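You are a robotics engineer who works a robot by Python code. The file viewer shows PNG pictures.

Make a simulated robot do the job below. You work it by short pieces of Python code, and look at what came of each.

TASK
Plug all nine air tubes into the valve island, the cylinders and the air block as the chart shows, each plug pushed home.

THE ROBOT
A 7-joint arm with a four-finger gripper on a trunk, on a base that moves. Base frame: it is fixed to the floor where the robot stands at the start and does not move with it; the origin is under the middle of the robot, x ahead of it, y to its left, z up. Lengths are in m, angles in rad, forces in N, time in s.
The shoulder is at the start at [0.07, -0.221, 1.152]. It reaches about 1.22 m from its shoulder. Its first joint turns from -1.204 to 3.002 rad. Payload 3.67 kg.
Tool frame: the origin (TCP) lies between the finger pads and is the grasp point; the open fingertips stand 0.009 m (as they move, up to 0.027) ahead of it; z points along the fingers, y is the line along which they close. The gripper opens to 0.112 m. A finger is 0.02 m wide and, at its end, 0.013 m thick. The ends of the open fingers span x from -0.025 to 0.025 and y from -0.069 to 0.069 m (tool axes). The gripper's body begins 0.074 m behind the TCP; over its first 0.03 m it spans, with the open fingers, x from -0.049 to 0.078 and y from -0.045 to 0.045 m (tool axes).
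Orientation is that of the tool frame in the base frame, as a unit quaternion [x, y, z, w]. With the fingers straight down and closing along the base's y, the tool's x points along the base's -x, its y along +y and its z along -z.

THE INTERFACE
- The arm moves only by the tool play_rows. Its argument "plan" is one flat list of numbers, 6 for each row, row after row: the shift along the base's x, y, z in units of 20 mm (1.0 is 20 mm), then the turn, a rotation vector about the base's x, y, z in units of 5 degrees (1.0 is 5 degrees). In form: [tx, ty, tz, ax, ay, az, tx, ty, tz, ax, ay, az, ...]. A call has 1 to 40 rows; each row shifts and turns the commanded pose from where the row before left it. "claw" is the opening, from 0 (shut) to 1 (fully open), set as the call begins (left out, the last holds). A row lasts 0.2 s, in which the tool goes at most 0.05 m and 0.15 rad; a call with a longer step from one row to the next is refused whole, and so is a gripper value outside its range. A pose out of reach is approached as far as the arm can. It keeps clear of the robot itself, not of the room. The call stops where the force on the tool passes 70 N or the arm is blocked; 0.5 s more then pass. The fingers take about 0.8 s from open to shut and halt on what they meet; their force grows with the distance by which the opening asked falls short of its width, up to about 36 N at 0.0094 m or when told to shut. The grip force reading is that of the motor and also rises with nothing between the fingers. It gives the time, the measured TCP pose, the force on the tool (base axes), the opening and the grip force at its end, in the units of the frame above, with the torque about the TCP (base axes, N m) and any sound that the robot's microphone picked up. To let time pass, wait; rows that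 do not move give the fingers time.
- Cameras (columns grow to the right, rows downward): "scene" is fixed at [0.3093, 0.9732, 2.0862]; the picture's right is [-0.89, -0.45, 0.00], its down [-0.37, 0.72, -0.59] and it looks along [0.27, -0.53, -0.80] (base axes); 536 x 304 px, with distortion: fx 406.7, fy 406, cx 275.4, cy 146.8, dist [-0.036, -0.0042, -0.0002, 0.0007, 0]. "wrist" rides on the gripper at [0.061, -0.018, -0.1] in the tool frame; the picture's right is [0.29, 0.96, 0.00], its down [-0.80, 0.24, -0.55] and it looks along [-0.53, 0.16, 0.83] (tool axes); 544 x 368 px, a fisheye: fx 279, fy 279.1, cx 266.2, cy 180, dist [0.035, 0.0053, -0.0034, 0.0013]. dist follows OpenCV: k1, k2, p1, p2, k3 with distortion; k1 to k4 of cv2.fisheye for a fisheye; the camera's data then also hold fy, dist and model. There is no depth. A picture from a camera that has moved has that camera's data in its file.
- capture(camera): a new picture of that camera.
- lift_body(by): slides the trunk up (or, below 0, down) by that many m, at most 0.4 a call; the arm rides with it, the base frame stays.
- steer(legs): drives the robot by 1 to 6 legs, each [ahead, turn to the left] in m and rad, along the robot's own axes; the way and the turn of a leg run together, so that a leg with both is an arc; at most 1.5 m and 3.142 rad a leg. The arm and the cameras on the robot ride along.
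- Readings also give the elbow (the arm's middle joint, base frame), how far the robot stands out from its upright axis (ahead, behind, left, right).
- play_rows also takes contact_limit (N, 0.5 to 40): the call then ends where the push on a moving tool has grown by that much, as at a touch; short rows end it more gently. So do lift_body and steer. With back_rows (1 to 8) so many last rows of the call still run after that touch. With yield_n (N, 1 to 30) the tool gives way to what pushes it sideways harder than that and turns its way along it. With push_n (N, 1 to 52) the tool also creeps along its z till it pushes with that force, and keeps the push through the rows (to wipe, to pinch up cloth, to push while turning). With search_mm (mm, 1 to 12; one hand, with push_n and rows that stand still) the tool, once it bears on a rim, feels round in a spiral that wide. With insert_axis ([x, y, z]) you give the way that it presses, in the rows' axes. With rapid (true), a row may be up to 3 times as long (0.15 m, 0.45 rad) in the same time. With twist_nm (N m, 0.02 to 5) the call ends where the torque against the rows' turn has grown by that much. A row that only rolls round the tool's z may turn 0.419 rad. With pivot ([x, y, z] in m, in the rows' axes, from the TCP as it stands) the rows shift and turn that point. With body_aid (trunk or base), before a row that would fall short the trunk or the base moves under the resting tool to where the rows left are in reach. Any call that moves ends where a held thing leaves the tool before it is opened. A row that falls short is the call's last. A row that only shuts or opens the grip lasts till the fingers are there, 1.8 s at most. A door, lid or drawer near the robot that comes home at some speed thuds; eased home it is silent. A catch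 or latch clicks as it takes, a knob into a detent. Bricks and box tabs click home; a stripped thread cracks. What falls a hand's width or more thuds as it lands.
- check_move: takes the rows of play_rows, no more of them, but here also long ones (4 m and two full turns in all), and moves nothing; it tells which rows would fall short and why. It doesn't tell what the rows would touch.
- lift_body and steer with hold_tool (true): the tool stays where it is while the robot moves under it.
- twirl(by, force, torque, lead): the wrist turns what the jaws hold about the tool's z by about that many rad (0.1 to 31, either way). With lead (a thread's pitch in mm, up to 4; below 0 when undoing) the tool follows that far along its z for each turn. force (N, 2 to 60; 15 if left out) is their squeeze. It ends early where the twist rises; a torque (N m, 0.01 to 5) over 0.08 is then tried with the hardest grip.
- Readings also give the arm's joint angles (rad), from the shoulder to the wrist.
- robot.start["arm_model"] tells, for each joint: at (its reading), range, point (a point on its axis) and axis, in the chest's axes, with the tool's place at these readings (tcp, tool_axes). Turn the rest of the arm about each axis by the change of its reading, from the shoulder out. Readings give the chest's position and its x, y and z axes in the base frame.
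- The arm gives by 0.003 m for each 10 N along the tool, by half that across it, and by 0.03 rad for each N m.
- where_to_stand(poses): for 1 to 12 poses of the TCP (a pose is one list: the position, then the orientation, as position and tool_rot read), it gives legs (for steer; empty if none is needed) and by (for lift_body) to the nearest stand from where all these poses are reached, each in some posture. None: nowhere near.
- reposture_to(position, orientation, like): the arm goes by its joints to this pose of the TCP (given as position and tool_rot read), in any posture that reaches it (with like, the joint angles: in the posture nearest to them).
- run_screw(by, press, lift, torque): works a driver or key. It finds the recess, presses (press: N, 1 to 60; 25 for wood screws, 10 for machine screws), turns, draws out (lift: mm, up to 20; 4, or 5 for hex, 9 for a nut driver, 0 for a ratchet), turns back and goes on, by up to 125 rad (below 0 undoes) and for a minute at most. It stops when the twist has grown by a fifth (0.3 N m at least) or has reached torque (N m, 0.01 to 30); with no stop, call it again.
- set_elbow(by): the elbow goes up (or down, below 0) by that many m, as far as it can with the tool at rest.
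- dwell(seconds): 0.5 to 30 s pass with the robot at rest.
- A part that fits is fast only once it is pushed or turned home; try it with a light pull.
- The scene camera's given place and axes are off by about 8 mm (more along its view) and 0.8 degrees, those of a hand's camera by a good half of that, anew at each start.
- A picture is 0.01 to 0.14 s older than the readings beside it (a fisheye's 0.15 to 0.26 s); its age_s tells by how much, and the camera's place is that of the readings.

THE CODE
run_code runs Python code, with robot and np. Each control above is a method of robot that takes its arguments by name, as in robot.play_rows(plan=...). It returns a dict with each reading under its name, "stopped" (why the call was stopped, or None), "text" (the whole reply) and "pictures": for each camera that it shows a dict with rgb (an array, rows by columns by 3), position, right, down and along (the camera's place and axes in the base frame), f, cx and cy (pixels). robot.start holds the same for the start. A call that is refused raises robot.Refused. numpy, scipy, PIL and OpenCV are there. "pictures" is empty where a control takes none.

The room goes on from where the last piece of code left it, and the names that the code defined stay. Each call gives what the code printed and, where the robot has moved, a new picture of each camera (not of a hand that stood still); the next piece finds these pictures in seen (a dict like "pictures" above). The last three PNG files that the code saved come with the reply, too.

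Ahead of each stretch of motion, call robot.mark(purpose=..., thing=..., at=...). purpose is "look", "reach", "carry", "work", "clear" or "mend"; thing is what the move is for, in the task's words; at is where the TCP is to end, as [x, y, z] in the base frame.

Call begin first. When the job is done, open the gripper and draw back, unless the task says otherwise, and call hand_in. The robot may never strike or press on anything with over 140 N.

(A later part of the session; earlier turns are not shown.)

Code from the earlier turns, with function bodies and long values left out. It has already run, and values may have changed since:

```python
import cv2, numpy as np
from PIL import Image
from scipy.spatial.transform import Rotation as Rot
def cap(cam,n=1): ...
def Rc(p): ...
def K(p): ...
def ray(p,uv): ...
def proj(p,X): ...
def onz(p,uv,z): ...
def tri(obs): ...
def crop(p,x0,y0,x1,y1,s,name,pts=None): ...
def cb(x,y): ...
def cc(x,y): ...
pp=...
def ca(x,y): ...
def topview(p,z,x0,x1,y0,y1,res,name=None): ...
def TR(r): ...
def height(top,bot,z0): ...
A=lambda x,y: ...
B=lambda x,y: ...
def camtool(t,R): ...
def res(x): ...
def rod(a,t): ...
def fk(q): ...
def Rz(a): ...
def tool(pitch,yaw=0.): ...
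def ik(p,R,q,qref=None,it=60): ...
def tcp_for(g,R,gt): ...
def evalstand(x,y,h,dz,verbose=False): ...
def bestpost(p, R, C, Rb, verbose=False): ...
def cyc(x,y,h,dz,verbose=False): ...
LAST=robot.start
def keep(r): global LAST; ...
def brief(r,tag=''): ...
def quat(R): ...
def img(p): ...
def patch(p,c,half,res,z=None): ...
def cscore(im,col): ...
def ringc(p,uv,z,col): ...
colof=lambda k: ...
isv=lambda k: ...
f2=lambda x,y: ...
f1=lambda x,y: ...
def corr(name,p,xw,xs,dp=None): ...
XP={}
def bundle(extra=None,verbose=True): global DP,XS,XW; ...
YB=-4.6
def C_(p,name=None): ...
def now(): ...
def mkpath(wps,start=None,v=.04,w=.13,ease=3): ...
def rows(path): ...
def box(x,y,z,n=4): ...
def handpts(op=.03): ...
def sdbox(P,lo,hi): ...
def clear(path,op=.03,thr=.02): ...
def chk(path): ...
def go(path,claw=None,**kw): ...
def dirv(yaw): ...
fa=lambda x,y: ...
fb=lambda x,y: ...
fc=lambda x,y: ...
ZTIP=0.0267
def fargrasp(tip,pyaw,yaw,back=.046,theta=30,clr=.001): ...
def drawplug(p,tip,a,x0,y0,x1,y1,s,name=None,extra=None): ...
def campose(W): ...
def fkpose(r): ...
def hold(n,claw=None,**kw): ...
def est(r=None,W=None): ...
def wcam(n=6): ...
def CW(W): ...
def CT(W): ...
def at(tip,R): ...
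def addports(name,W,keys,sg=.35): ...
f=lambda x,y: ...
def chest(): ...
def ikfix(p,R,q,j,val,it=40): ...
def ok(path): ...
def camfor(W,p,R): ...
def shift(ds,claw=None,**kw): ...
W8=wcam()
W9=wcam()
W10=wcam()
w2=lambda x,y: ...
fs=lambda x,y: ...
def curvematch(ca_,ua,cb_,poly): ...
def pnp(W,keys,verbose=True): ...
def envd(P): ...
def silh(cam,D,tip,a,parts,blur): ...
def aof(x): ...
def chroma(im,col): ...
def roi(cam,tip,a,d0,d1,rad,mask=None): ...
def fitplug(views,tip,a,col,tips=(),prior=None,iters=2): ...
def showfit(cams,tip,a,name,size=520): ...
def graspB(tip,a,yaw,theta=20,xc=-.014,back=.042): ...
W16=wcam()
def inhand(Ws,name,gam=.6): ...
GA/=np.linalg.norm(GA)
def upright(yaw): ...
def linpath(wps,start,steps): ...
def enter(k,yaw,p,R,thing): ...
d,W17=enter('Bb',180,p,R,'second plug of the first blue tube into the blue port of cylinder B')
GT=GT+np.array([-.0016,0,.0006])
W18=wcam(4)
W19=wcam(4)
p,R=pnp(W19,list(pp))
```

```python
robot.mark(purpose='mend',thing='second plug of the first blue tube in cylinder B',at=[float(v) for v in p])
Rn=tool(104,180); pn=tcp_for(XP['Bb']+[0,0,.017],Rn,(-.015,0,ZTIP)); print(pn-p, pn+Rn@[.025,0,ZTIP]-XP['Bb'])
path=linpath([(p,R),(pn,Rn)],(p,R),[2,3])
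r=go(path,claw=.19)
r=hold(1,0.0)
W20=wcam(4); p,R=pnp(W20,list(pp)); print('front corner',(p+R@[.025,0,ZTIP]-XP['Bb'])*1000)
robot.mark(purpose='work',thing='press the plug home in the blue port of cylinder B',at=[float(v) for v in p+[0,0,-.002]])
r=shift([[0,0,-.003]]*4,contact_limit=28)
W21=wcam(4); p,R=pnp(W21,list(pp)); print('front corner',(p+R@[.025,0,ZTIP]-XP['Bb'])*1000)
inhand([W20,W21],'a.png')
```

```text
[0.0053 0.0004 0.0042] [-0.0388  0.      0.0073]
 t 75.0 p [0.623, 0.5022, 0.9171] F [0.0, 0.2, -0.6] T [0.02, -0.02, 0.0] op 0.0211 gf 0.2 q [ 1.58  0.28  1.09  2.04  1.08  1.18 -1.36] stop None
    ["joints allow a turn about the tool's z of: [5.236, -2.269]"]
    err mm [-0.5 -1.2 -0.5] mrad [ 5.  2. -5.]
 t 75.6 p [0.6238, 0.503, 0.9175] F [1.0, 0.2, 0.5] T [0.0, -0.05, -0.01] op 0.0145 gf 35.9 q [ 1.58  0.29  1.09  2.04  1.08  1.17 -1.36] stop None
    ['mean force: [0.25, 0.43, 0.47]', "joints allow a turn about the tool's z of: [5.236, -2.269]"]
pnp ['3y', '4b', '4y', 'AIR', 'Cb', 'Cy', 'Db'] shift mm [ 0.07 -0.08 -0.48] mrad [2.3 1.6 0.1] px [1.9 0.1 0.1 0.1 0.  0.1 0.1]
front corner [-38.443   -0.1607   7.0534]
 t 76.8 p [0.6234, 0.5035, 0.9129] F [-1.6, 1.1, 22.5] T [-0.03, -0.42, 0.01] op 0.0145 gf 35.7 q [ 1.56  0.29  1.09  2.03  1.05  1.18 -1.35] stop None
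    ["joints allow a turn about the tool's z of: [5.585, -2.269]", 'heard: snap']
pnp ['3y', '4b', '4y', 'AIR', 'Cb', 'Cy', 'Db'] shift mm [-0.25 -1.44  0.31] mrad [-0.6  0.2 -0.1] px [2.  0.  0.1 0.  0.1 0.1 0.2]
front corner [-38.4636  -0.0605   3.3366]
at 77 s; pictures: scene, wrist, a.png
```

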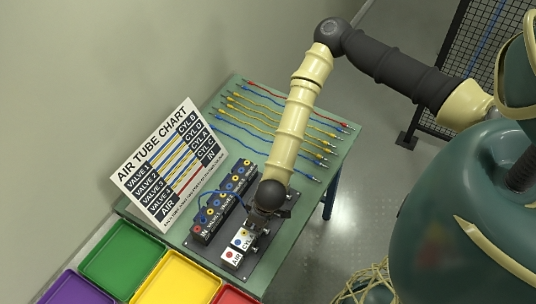

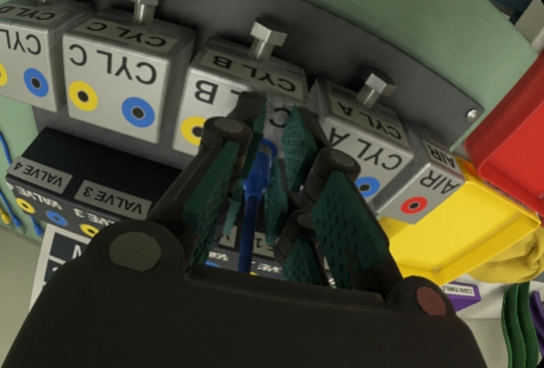

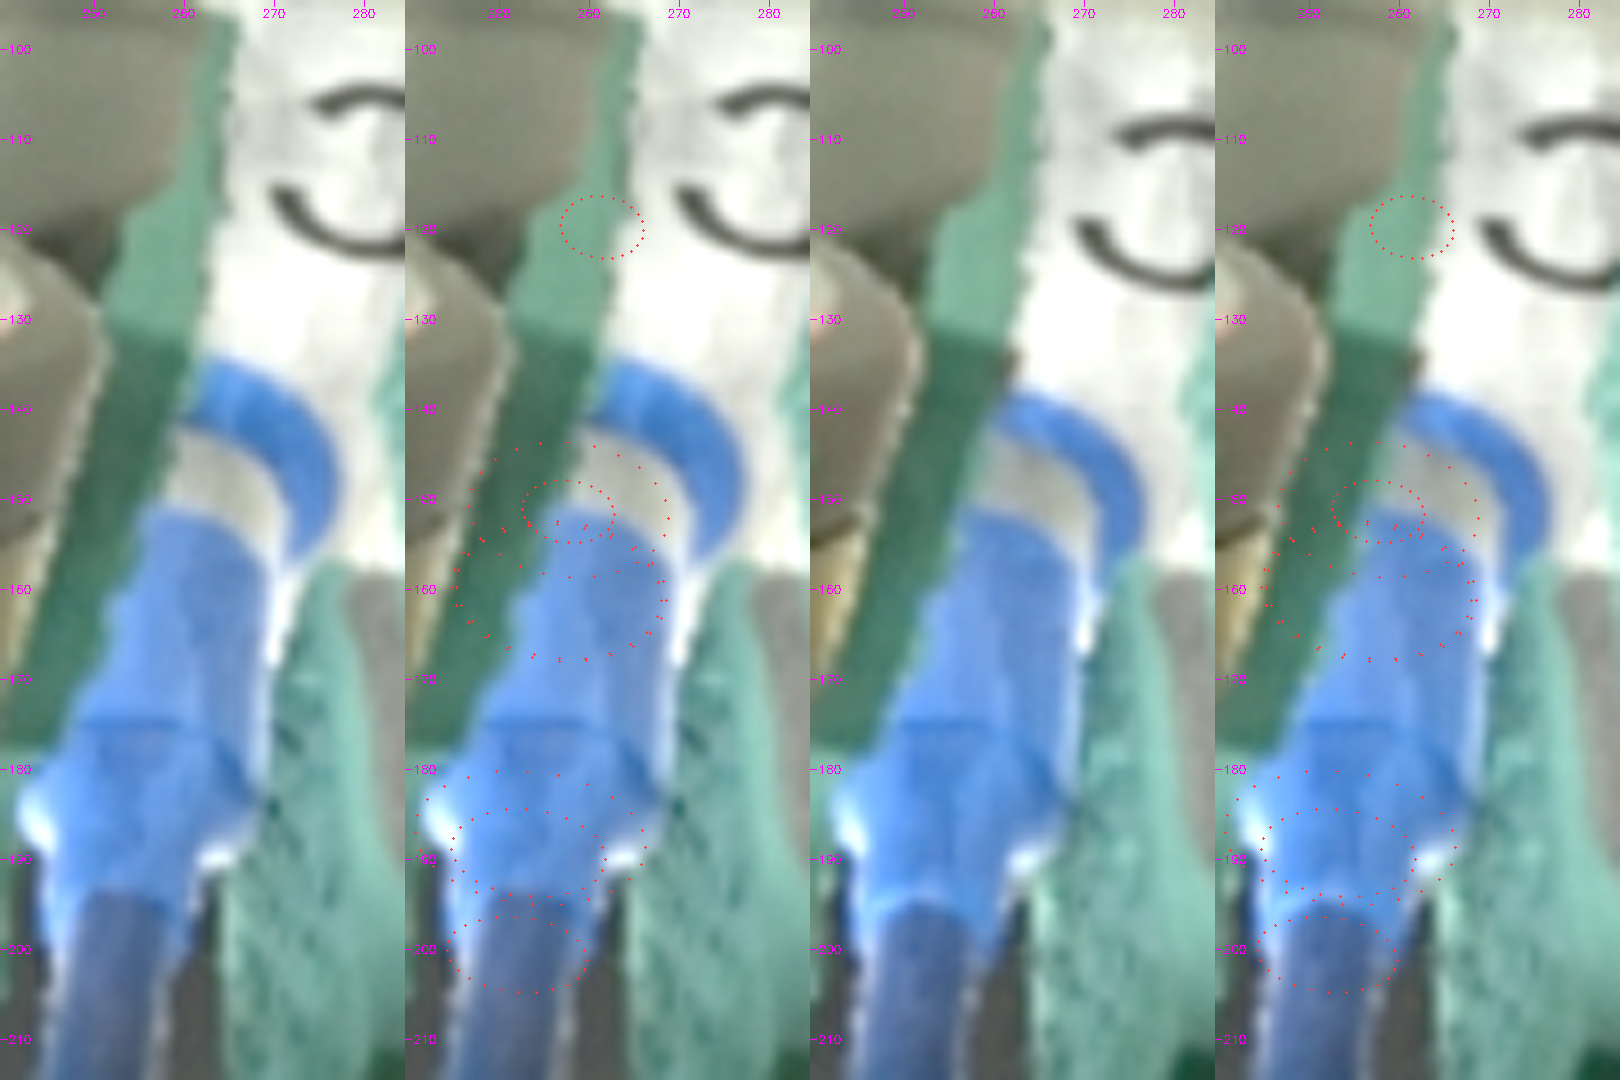

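```python
r=shift([[0,0,.006],[0,0,.0045],[0,0,0],[0,0,0]])
W22=wcam(4); p,R=pnp(W22,list(pp)); print('front corner',(p+R@[.025,0,ZTIP]-XP['Bb'])*1000)
outs=[]
for W in (W8,W9,W10,W22):
    g=CT(W); sub=W['f32'][120:215,240:285]; g['rgb']=np.clip(255*(W['f32']/np.percentile(sub,97))**.6,0,255).astype(np.uint8); outs.append(crop(g,240,115,285,215,9,None)); print(W['age_s'])
Image.fromarray(np.hstack(outs)).save('a.png')
```

```text
t 78.2 p [0.6239, 0.5034, 0.9133] F [2.0, 2.0, -0.7] T [0.09, -0.01, 0.05] op 0.0145 gf 36.3 q [ 1.57  0.29  1.09  2.03  1.07  1.17 -1.36] stop None
    ['mean force: [0.41, 1.42, 0.11]', "joints allow a turn about the tool's z of: [5.236, -2.269]"]
pnp ['4b', '4y', 'AIR', 'Cb', 'Cy', 'Db'] shift mm [-0.28 -0.91  0.07] mrad [-1.8 -0.6 -0. ] px [0.1 0.1 0.  0.  0.  0.1]
front corner [-38.437    0.051    4.0869]
0.176
0.175
0.165
0.191
at 78 s; pictures: scene, wrist, a.png
```

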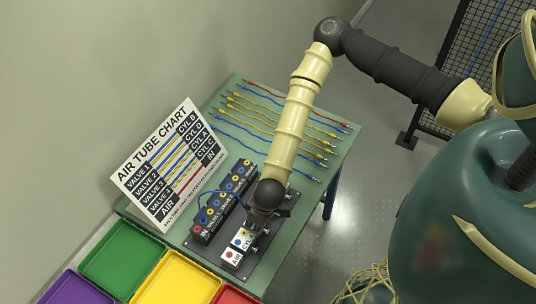

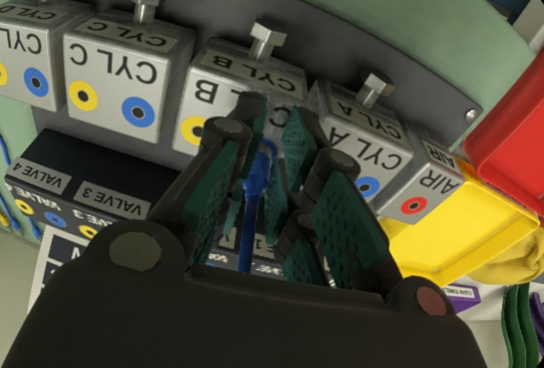

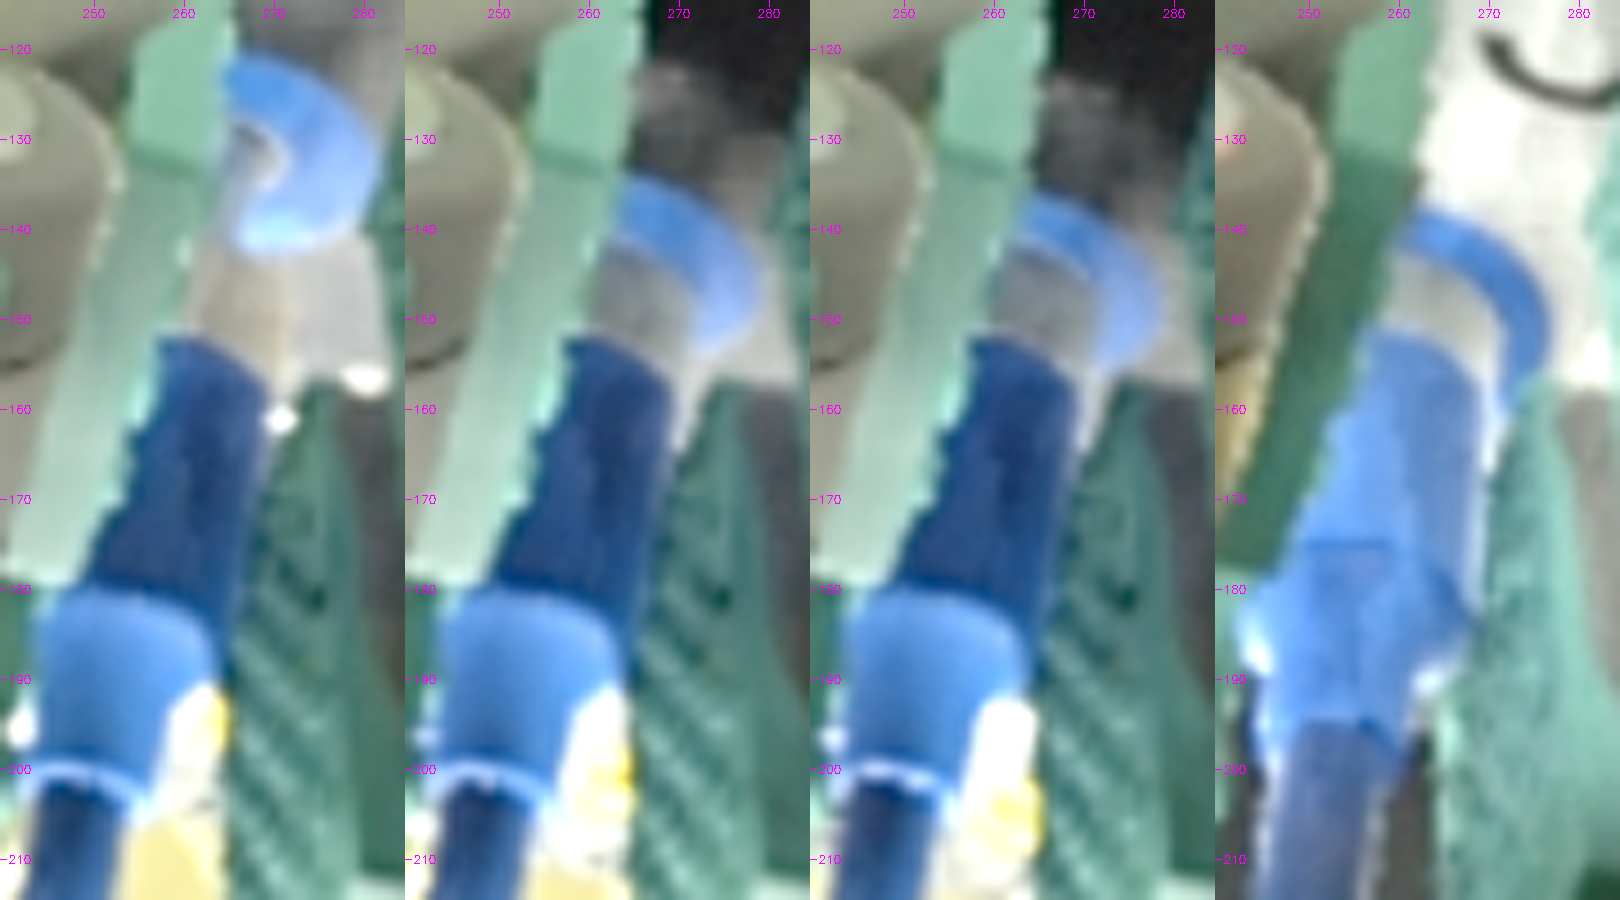

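```python
r=shift([[0,0,.003],[0,0,0],[0,0,0]])
for k in ('f1','f3','f6','f8'):
  for yaw in (YB,):
    pg,Rg=fargrasp(XP[k],YB,yaw); qq=np.array([1.4,.6,.9,1.2,.1,.5,2.])
    for q3 in (.3,.6,.9,1.2,1.5,1.8):
        qq,e,el=ikfix(pg,Rg,qq,2,q3); print(k,yaw,qq.round(2),round(e,4),el.round(2))
```

```text
t 78.9 p [0.6246, 0.5036, 0.9158] F [2.2, 2.5, -4.8] T [0.13, 0.07, 0.05] op 0.0145 gf 36.3 q [ 1.57  0.29  1.09  2.03  1.08  1.16 -1.37] stop None
    ['mean force: [2.17, 2.6, -5.36]', "joints allow a turn about the tool's z of: [5.236, -2.094]"]
f1 -4.6 [ 1.67  0.55  0.3   1.26 -0.57  0.52  3.03] 0.0 [ 0.5  -0.07  1.37]
f1 -4.6 [ 1.58  0.7   0.6   1.26 -0.5   0.43  2.69] 0.0 [ 0.45 -0.12  1.33]
f1 -4.6 [ 1.45  0.81  0.9   1.26 -0.36  0.37  2.33] 0.0 [ 0.41 -0.15  1.29]
f1 -4.6 [ 1.29  0.87  1.2   1.26 -0.18  0.33  1.95] 0.0 [ 0.38 -0.17  1.24]
f1 -4.6 [1.11 0.9  1.5  1.26 0.03 0.32 1.57] 0.0 [ 0.35 -0.17  1.2 ]
f1 -4.6 [0.94 0.89 1.8  1.26 0.22 0.33 1.19] 0.0 [ 0.33 -0.17  1.15]
f3 -4.6 [ 1.68  0.43  0.3   1.3  -0.35  0.57  2.91] 0.0 [ 0.54 -0.02  1.37]
f3 -4.6 [ 1.59  0.6   0.6   1.3  -0.28  0.51  2.55] 0.0 [ 0.49 -0.08  1.33]
f3 -4.6 [ 1.46  0.71  0.9   1.3  -0.18  0.47  2.2 ] 0.0 [ 0.45 -0.12  1.29]
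f3 -4.6 [ 1.29  0.78  1.2   1.3  -0.07  0.45  1.87] 0.0 [ 0.42 -0.14  1.24]
f3 -4.6 [1.12 0.81 1.5  1.3  0.05 0.45 1.55] 0.0 [ 0.39 -0.14  1.19]
f3 -4.6 [0.94 0.8  1.8  1.3  0.15 0.46 1.25] 0.0 [ 0.36 -0.14  1.14]
f6 -4.6 [ 1.69  0.29  0.3   1.36 -0.13  0.65  2.81] 0.0 [0.57 0.05 1.38]
f6 -4.6 [ 1.6   0.47  0.6   1.36 -0.09  0.62  2.45] 0.0 [ 0.53 -0.03  1.34]
f6 -4.6 [ 1.46  0.6   0.9   1.36 -0.05  0.61  2.12] 0.0 [ 0.49 -0.08  1.29]
f6 -4.6 [ 1.3   0.68  1.2   1.36 -0.    0.61  1.83] 0.0 [ 0.45 -0.1   1.23]
f6 -4.6 [1.12 0.71 1.5  1.36 0.04 0.61 1.57] 0.0 [ 0.42 -0.11  1.17]
f6 -4.6 [0.94 0.7  1.8  1.36 0.08 0.62 1.31] 0.0 [ 0.39 -0.1   1.11]
f8 -4.6 [1.71 0.18 0.3  1.41 0.01 0.72 2.76] 0.0 [0.59 0.1  1.39]
f8 -4.6 [1.61 0.37 0.6  1.41 0.02 0.73 2.41] 0.0 [0.56 0.02 1.35]
f8 -4.6 [1.47 0.51 0.9  1.41 0.03 0.73 2.1 ] 0.0 [ 0.52 -0.04  1.28]
f8 -4.6 [1.29 0.59 1.2  1.41 0.03 0.74 1.83] 0.0 [ 0.48 -0.07  1.22]
f8 -4.6 [1.11 0.63 1.5  1.41 0.03 0.74 1.58] 0.0 [ 0.44 -0.08  1.16]
f8 -4.6 [0.92 0.62 1.8  1.41 0.03 0.74 1.34] 0.0 [ 0.41 -0.07  1.1 ]
at 79 s; pictures: scene, wrist
```

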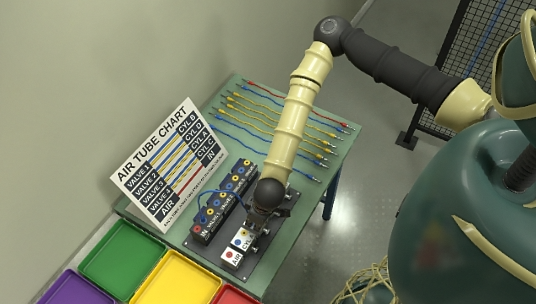

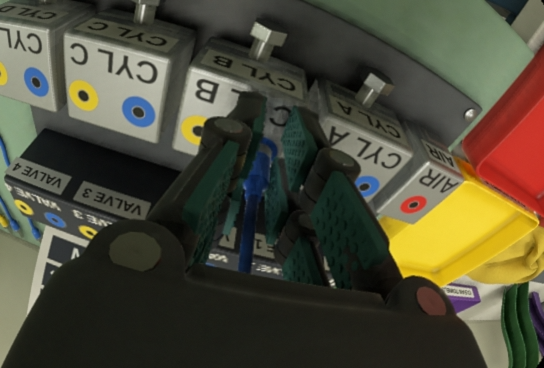

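```python
def track(path,q=None,show=True):
    q=np.array(LAST['joint angles'] if q is None else q,float); Cc,A=chest(); out=[]
    for p,R in zip(path[0][1:],path[1][1:]):
        pl=A.T@(p-Cc); Rl=A.T@R.as_matrix()
        for k in range(12):
            t,Rt,P,Ax=fk(q); e=np.r_[pl-t,Rot.from_matrix(Rl@Rt.T).as_rotvec()]
            J=np.r_[np.cross(Ax,t-P).T,Ax.T]; dq=J.T@np.linalg.solve(J@J.T+1e-4*np.eye(6),e); q=q+dq*min(1,.15/max(abs(dq).max(),1e-9))
        out.append(q.copy())
    out=np.array(out)
    if show: print('q min',out.min(0).round(2),'max',out.max(0).round(2),'end',out[-1].round(2))
    return out
def still(path,n=1):
    P,R=path; return np.vstack([P]+[P[-1]]*n),Rot.concatenate([R]+[R[-1]]*n)
def release(thing,dz=-.002,claw=.21):
    p,R=now(); robot.mark(purpose='clear',thing=thing,at=[float(v) for v in p-R[:,2]*.06])
    return shift([[0,0,dz],[0,0,0]],claw=claw)
def tofar(k,p,R,pyaw=-6,yaw=-6,mid=.33):
    pg,Rg=fargrasp(XP[k],pyaw,yaw,back=.046); pre=pg+[0,0,.014]-dirv(yaw)*.006; y=pg[1]
    wp=[(p+[-.035,0,.05],R),((.565,min(p[1]-.07,mid),1.05),tool(92,130)),((.62,(mid+y)/2,1.07),tool(70,55)),((.76,y+.03,1.01),tool(38,2)),(pre-Rg[:,2]*.05+[0,0,.012],Rg),(pre,Rg)]
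    return wp,pg,Rg
p,R=est(W=wcam(1))
wp,pg,Rg=tofar('f1',p,R)
path=still(mkpath(wp,start=(p,R),v=.04,w=.145)); clear(path,op=.026); track(path); print(ok(path))
```

```text
rows 34 {('tips', 'table'): (0.015, 33), ('tips', 'cyl'): (0.0051, 0)}
q min [ 1.09  0.3   1.09  1.31  0.09  0.37 -1.36] max [1.7  1.4  1.56 2.29 1.55 1.33 1.48] end [1.09 0.92 1.56 1.31 0.09 0.37 1.48]
True
at 79 s; pictures: scene, wrist
```

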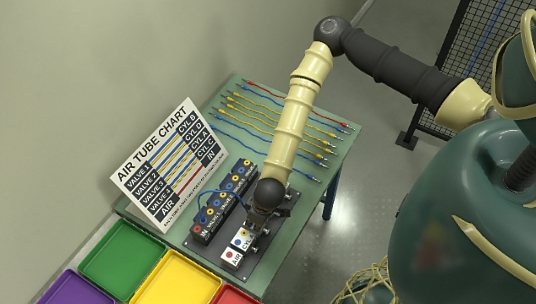

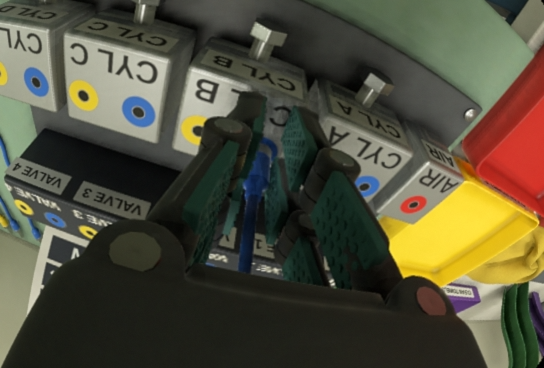

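```python
release('second plug of the first blue tube',claw=.23)
p,R=est()
wp,pg,Rg=tofar('f1',p,R)
robot.mark(purpose='reach',thing='far plug of the red air tube',at=[float(v) for v in pg])
path=still(mkpath(wp,start=(p,R),v=.04,w=.145))
if ok(path): r=go(path)
def ontable(W,k,col,pyaw=-6,name='a.png'):
    c=CW(W); tp,aa=fitplug([(c,None)],XP[k],dirv(pyaw),col,prior=lambda t,a:np.array([(t[2]-.8259)/.0001,a[2]/.002,(np.arctan2(a[1],a[0])-np.radians(pyaw))/.02]))
    print('moved',(tp-XP[k])*1000); showfit([c],tp,aa,name,700); return tp,aa
W23=wcam(); tp,aa=ontable(W23,'f1','r')
```

```text
t 80.0 p [0.622, 0.5025, 0.9161] F [-0.2, -0.7, 0.1] T [0.0, -0.03, 0.03] op 0.0261 gf 0.0 q [ 1.57  0.29  1.09  2.03  1.08  1.17 -1.36] stop None
    ["joints allow a turn about the tool's z of: [5.236, -2.269]"]
 t 87.3 p [0.9498, -0.1038, 0.8675] F [-0.1, -1.1, -0.4] T [-0.02, 0.0, -0.03] op 0.0261 gf 0.1 q [1.09 0.92 1.55 1.31 0.09 0.38 1.48] stop None
    ["joints allow a turn about the tool's z of: [2.443, -6.283]"]
    err mm [-1.1 -1.9 -1.7] mrad [-5.  1. -2.]
tip [ 1.0123 -0.1084  0.8259] a [ 0.9945 -0.1045  0.0003] tilt -0.0 az 354.0 sd mm [0.1 0.1 0.1] deg [0.1 0.2]
moved [-0.9068  0.0429 -0.2638]
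at 87 s; pictures: scene, wrist, a.png
```

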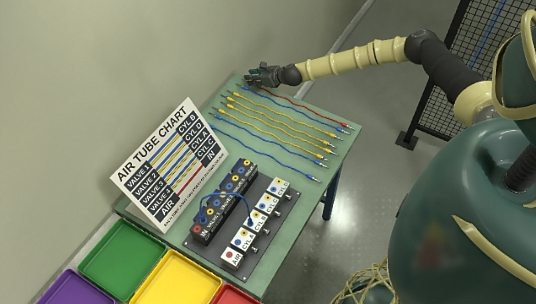

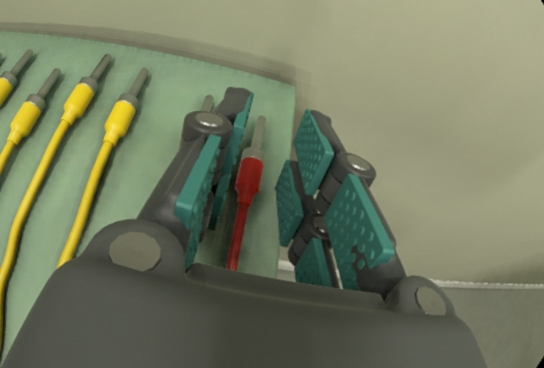

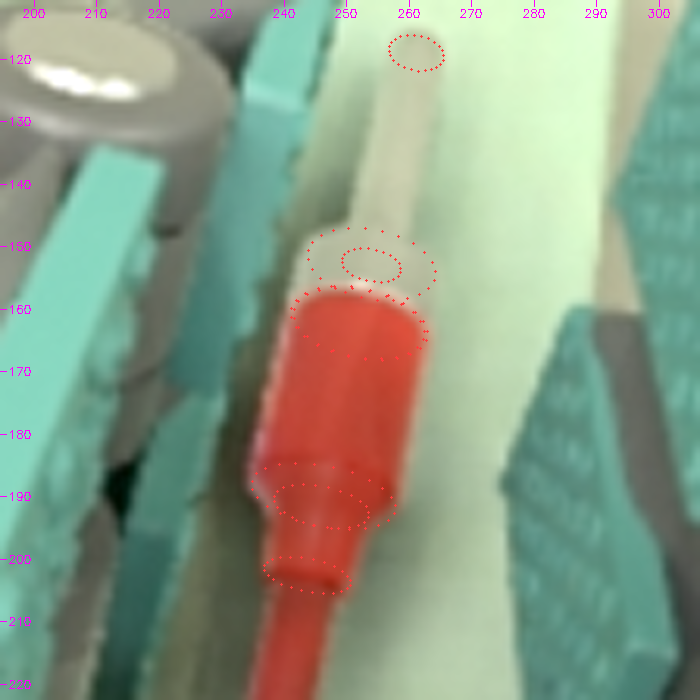

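```python
ZT=.8195
def takefar(W,tp,aa,yaw=None,back=.047):
    global GT,GA
    p,R=est(W['r'],W); pyaw=np.degrees(np.arctan2(aa[1],aa[0])); yaw=pyaw if yaw is None else yaw
    pg,Rg=fargrasp(tp,pyaw,yaw,back=back,clr=.0008)
    r=go(linpath([(pg,Rg)],(p,R),[3]),contact_limit=3)
    r=hold(2,0.0)
    W=wcam(); p,R=est(W=W)
    GT=R.T@(tp-p); GA=R.T@aa; print('GT',GT,'GA',GA)
    GT[1]=0; GA[1]=0; GA/=np.linalg.norm(GA)
    return W,p,R
W24,p,R=takefar(W23,tp,aa)
inhand([W24],'a.png')
```

```text
t 88.3 p [0.9547, -0.1009, 0.8555] F [-1.1, -0.6, -0.9] T [0.01, -0.03, 0.0] op 0.0261 gf 0.0 q [1.07 0.9  1.58 1.28 0.06 0.36 1.5 ] stop None
    ["joints allow a turn about the tool's z of: [2.618, -6.283]"]
    err mm [-0.3  1.4  0.2] mrad [ 1. -7. -1.]
 t 89.1 p [0.9545, -0.1014, 0.8551] F [0.0, -0.6, 0.3] T [0.01, -0.01, 0.0] op 0.0138 gf 36.4 q [1.07 0.9  1.58 1.28 0.06 0.36 1.5 ] stop None
    ['mean force: [0.15, 0.13, -0.06]', "joints allow a turn about the tool's z of: [2.618, -6.283]"]
GT [0.0035 0.0018 0.064 ] GA [ 0.497  -0.0013  0.8677]
at 89 s; pictures: scene, wrist, a.png
```

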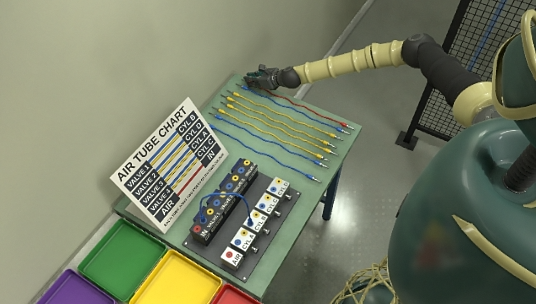

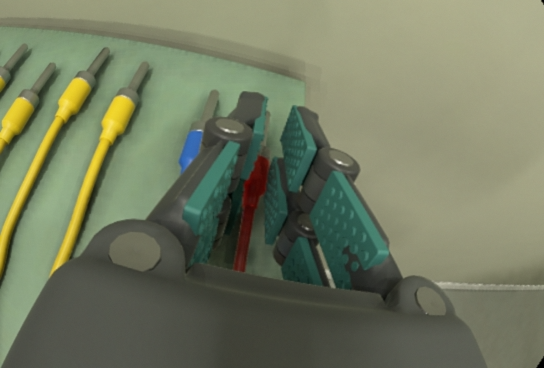

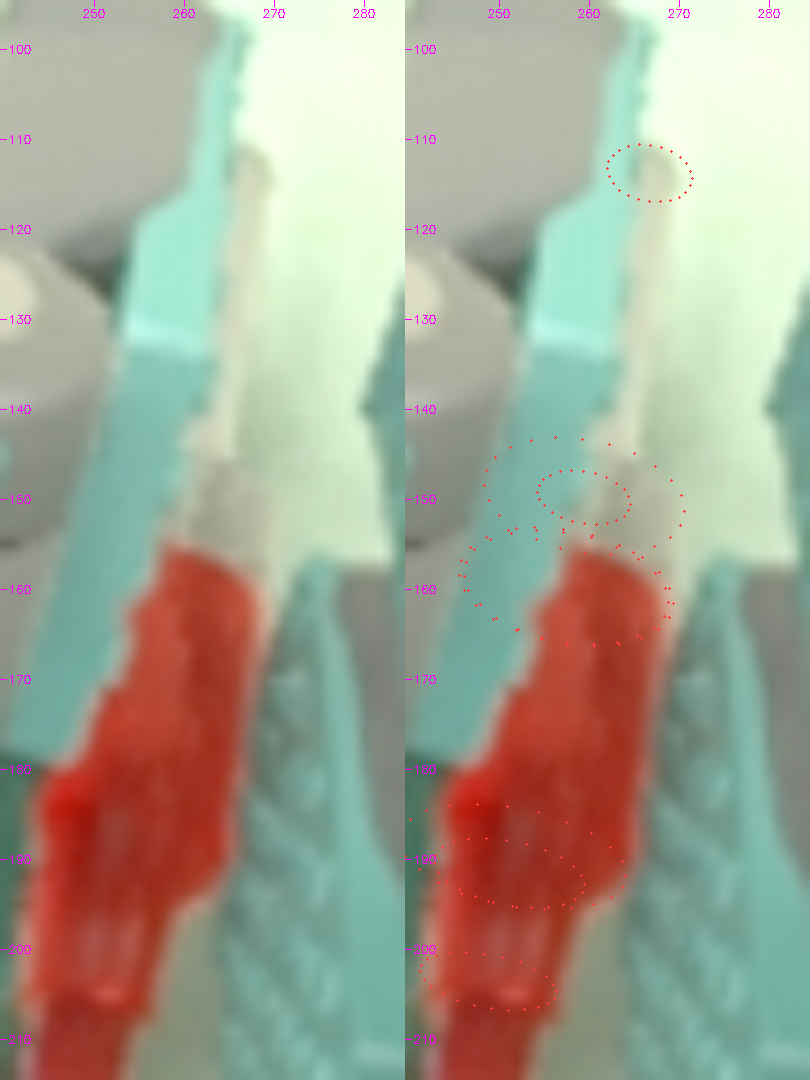

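```python
GT=GT-GA*.001+[0,-.0005,0]
def tovalve(k,p,R,zc=1.07,yaw=YB,xc=.83):
    tip0=p+R@GT; y0=tip0[1]; P=XP[k]; Ri=upright(yaw)
    wp=[at(tip0+[-.008,0,.04],tool(31,-9)),at((.96,y0,.97),tool(38,-22)),at((.88,y0+.03,zc-.01),tool(75,-22)),at((xc,(y0+P[1])/2+.03,zc),tool(110,-10)),at((P[0]+.04,P[1]-.02,zc-.01),Ri),at(P+[.012,0,.07],Ri),at(P+[0,0,.02],Ri)]
    return wp
wp=tovalve('IN',p,R)
path=still(mkpath(wp,start=(p,R),v=.035,w=.13)); clear(path,op=.014); Q=track(path); print(Q[::2].round(2)); print(ok(path))
```

```text
rows 36 {('tips', 'table'): (0.0001, 0), ('links', 'table'): (0.0183, 0)}
q min [ 1.09 -0.06  1.45  0.91  0.09  0.39  0.77] max [1.62 1.03 1.56 1.63 1.98 1.82 1.49] end [ 1.39 -0.04  1.46  0.97  1.91  1.68  0.97]
[[ 1.09  0.91  1.56  1.3   0.09  0.39  1.49]
 [ 1.21  0.96  1.49  1.44  0.27  0.55  1.42]
 [ 1.32  1.    1.46  1.58  0.45  0.78  1.37]
 [ 1.46  1.03  1.45  1.63  0.82  0.95  1.16]
 [ 1.57  1.02  1.47  1.6   1.19  1.16  0.93]
 [ 1.61  0.96  1.48  1.49  1.44  1.36  0.79]
 [ 1.62  0.87  1.48  1.47  1.56  1.49  0.78]
 [ 1.62  0.78  1.49  1.46  1.64  1.57  0.82]
 [ 1.61  0.69  1.49  1.43  1.71  1.64  0.85]
 [ 1.6   0.59  1.5   1.39  1.79  1.69  0.88]
 [ 1.58  0.47  1.51  1.32  1.87  1.75  0.9 ]
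 [ 1.58  0.37  1.52  1.27  1.9   1.76  0.95]
 [ 1.57  0.26  1.53  1.2   1.93  1.77  0.98]
 [ 1.56  0.14  1.53  1.11  1.95  1.79  0.99]
 [ 1.54  0.    1.53  0.97  1.97  1.81  0.97]
 [ 1.49 -0.06  1.51  0.93  1.96  1.79  0.97]
 [ 1.42 -0.05  1.48  0.97  1.93  1.72  0.97]
 [ 1.39 -0.04  1.46  0.97  1.91  1.68  0.97]]
True
at 89 s; pictures: scene, wrist
```

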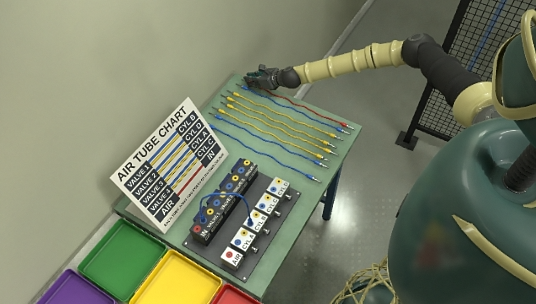

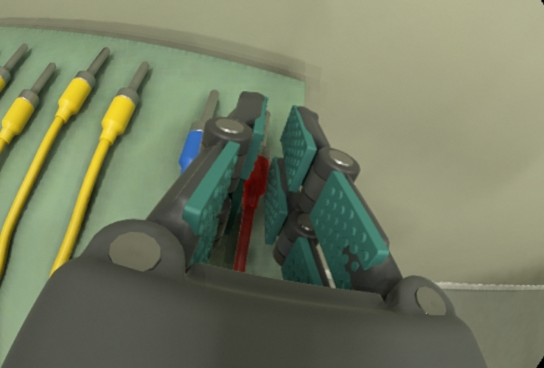

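```python
P=XP['IN']; wp[4]=at((P[0]+.04,P[1],1.06),tool(116,-14))
robot.mark(purpose='carry',thing='red air tube to the IN port',at=[float(v) for v in wp[-1][0]])
path=still(mkpath(wp[:5],start=(p,R),v=.035,w=.13)); clear(path,op=.014)
if ok(path): r=go(path)
S=cap('scene',3); crop(S,120,60,380,304,5,'a.png');
```

```text
rows 32 {('tips', 'table'): (0.0001, 0), ('links', 'table'): (0.0183, 0)}
 t 95.8 p [0.8484, 0.5939, 1.1173] F [-0.4, 0.4, 0.7] T [-0.03, 0.01, 0.0] op 0.0138 gf 35.8 q [ 1.52 -0.01  1.58  1.    1.93  1.74  1.16] stop None
    ["joints allow a turn about the tool's z of: [1.92, -4.189]"]
    err mm [ 2.   0.5 -0.8] mrad [-1. -0. -2.]
at 96 s; pictures: scene, wrist, a.png
```

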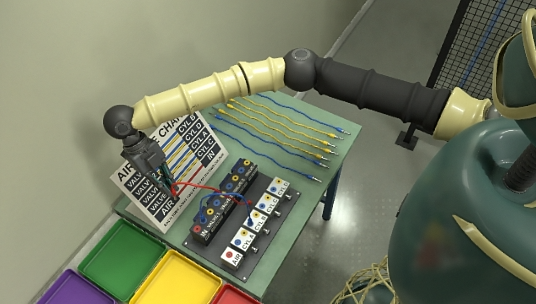

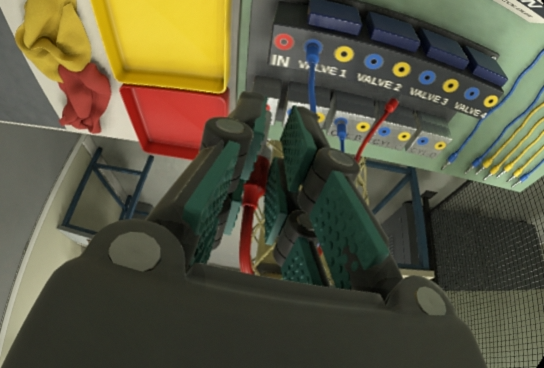

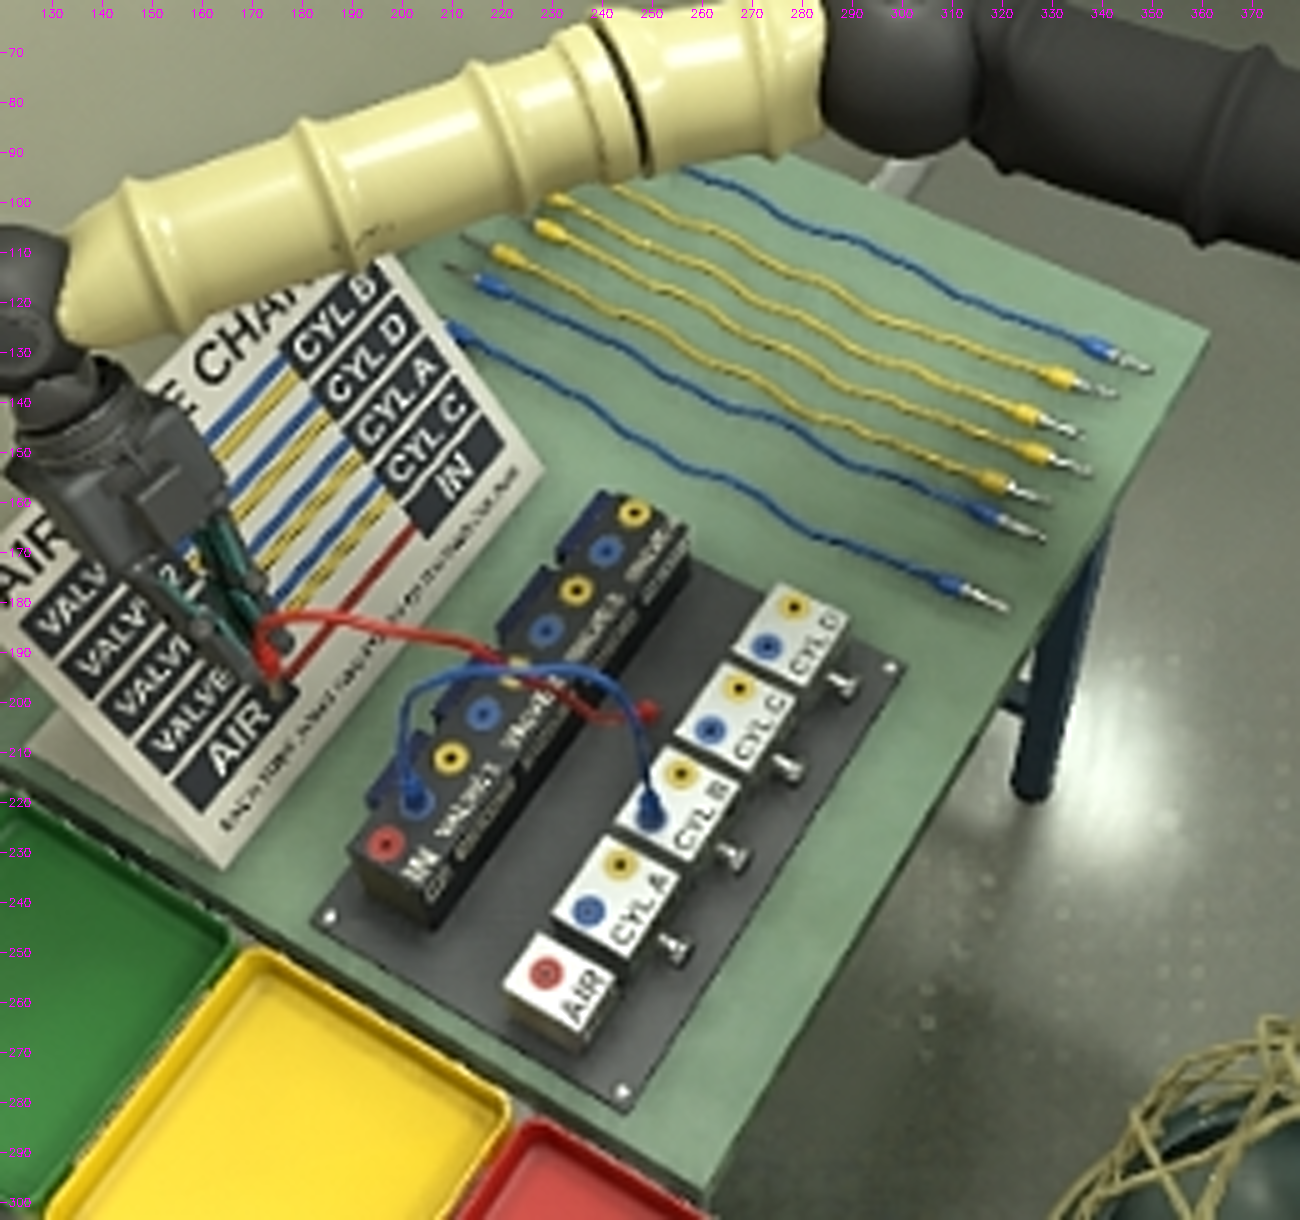

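```python
W25=wcam(); S5=cap('scene',6); cw=CW(W25); cs=C_(S5)
crop(W25,230,20,430,280,5,'a.png'); crop(S5,160,165,270,240,12,'b.png')
X,e=tri([(cw,np.array([392.,104])),(cs,np.array([249.,201.5]))]); print(X,e)
```

```text
[0.6874 0.4317 0.866 ] [array([1.4892, 0.6998]), array([-0.2776,  0.7085])]
at 96 s; pictures: a.png, b.png
```

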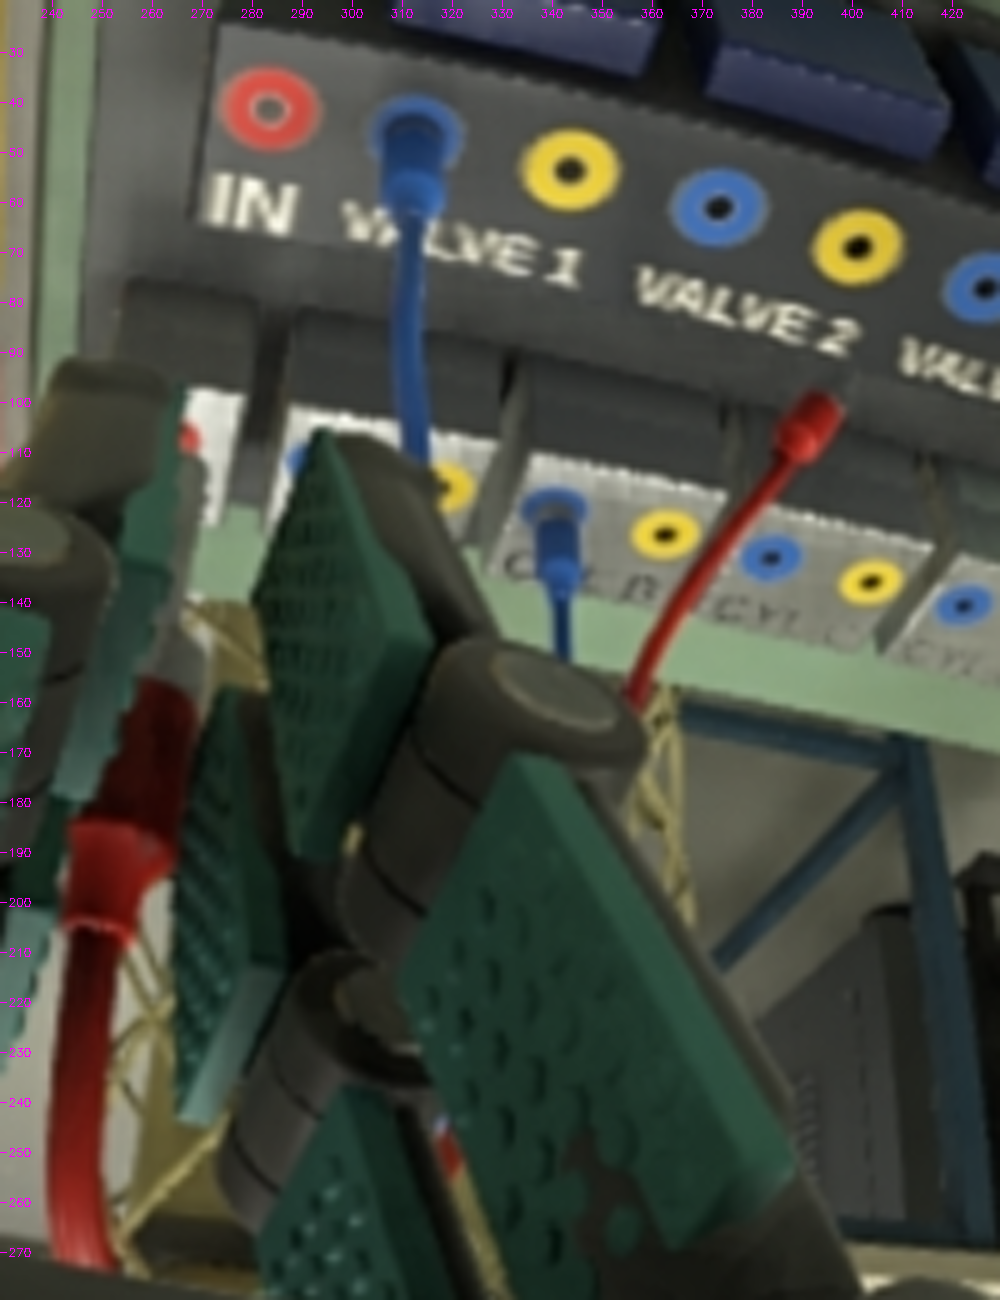

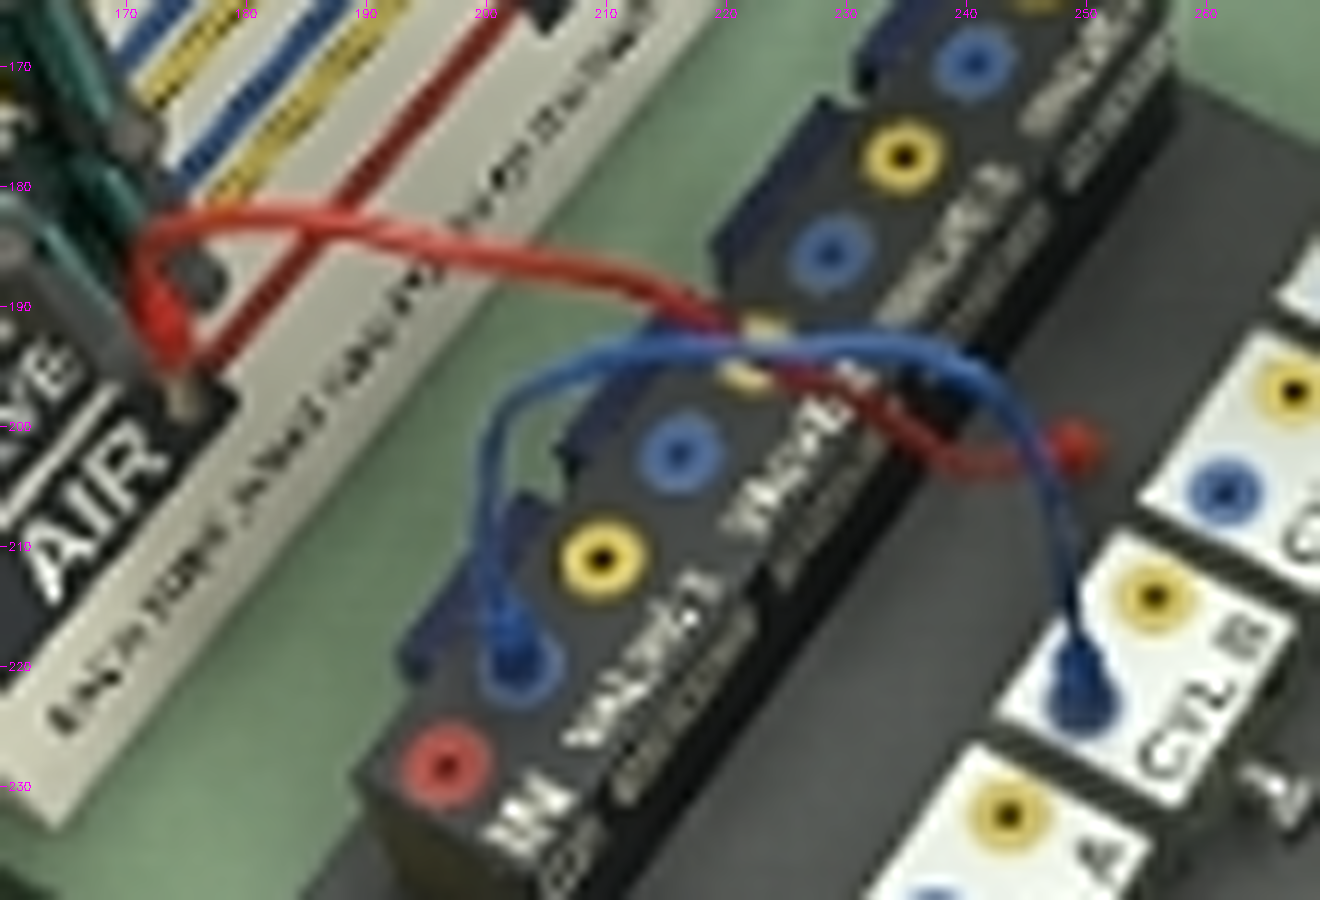

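```python
p,R=est(W=W25)
robot.mark(purpose='mend',thing='red air tube off the blue arch',at=[.74,.62,1.24])
wp2=[at((.79,.595,1.16),tool(114,-10)),at((.715,.615,1.19),tool(112,-8))]
path=still(mkpath(wp2,start=(p,R),v=.022,w=.13),2); clear(path,op=.014); track(path)
if ok(path): r=go(path)
W26=wcam(2); S=cap('scene',3); crop(S,120,100,340,304,5,'a.png');
```

```text
rows 13 {}
q min [ 1.52 -0.01  1.58  1.    1.94  1.75  1.16] max [1.65 0.09 1.66 1.39 2.01 1.81 1.37] end [1.65 0.09 1.66 1.39 2.01 1.77 1.37]
 t 98.8 p [0.7349, 0.6108, 1.2517] F [0.1, 0.2, -0.2] T [0.02, -0.05, 0.04] op 0.0138 gf 35.6 q [1.71 0.09 1.59 1.39 2.07 1.72 1.35] stop None
    ['mean force: [-0.25, 0.07, -0.5]', "joints allow a turn about the tool's z of: [2.094, -4.363]"]
    err mm [-0.7 -0.8  2. ] mrad [ 4. -1.  4.]
at 99 s; pictures: scene, wrist, a.png
```

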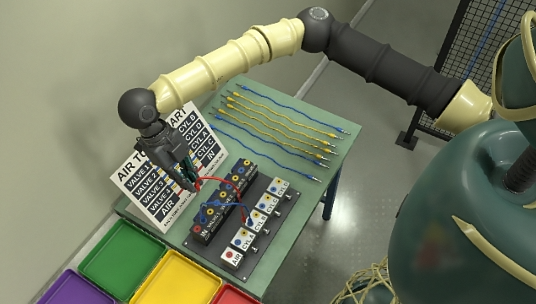

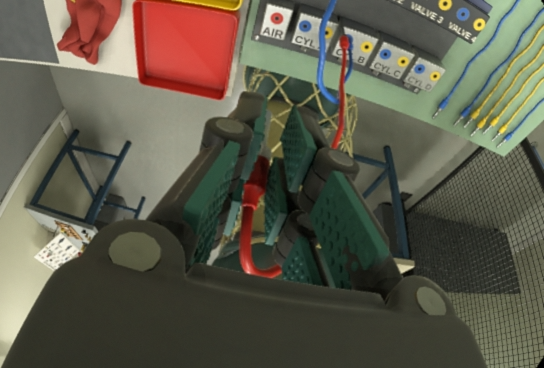

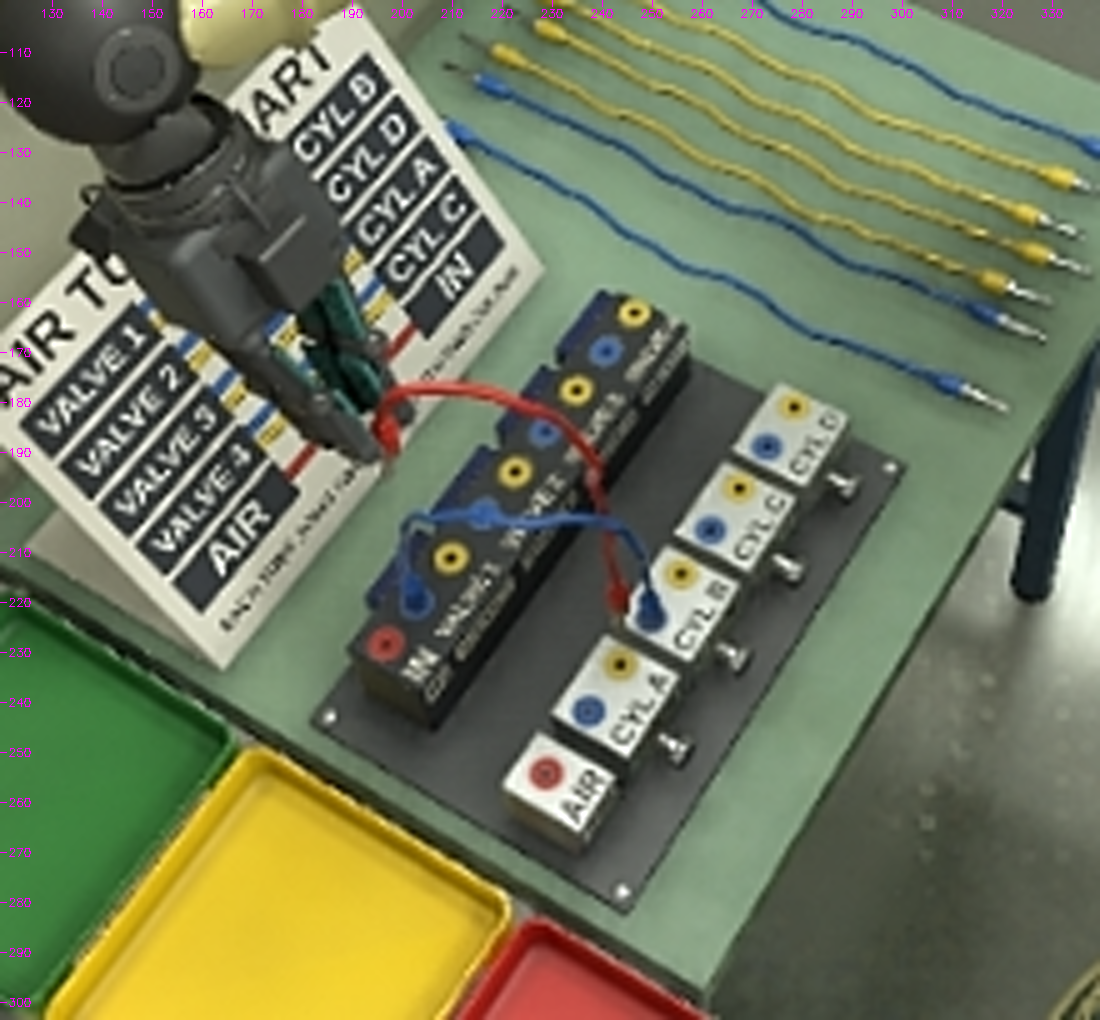

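```python
W26=wcam(); S6=cap('scene',6); cw=CW(W26); cs=C_(S6)
crop(W26,230,0,400,300,4,'a.png'); crop(S6,180,165,270,240,12,'b.png')
X,e=tri([(cw,np.array([344.,42])),(cs,np.array([243.2,218]))]); print(X,e)
fs=lambda x,y:np.array([120+x/5-.5,100+y/5-.5])
print(onz(cs,fs(598,470),1.15),onz(cs,fs(500,398),1.27))
```

```text
[0.6579 0.517  0.9272] [array([0.6981, 0.4387]), array([-0.2292,  0.343 ])]
[[0.6341 0.5464 1.15  ]] [[0.6526 0.5873 1.27  ]]
at 99 s; pictures: a.png, b.png
```

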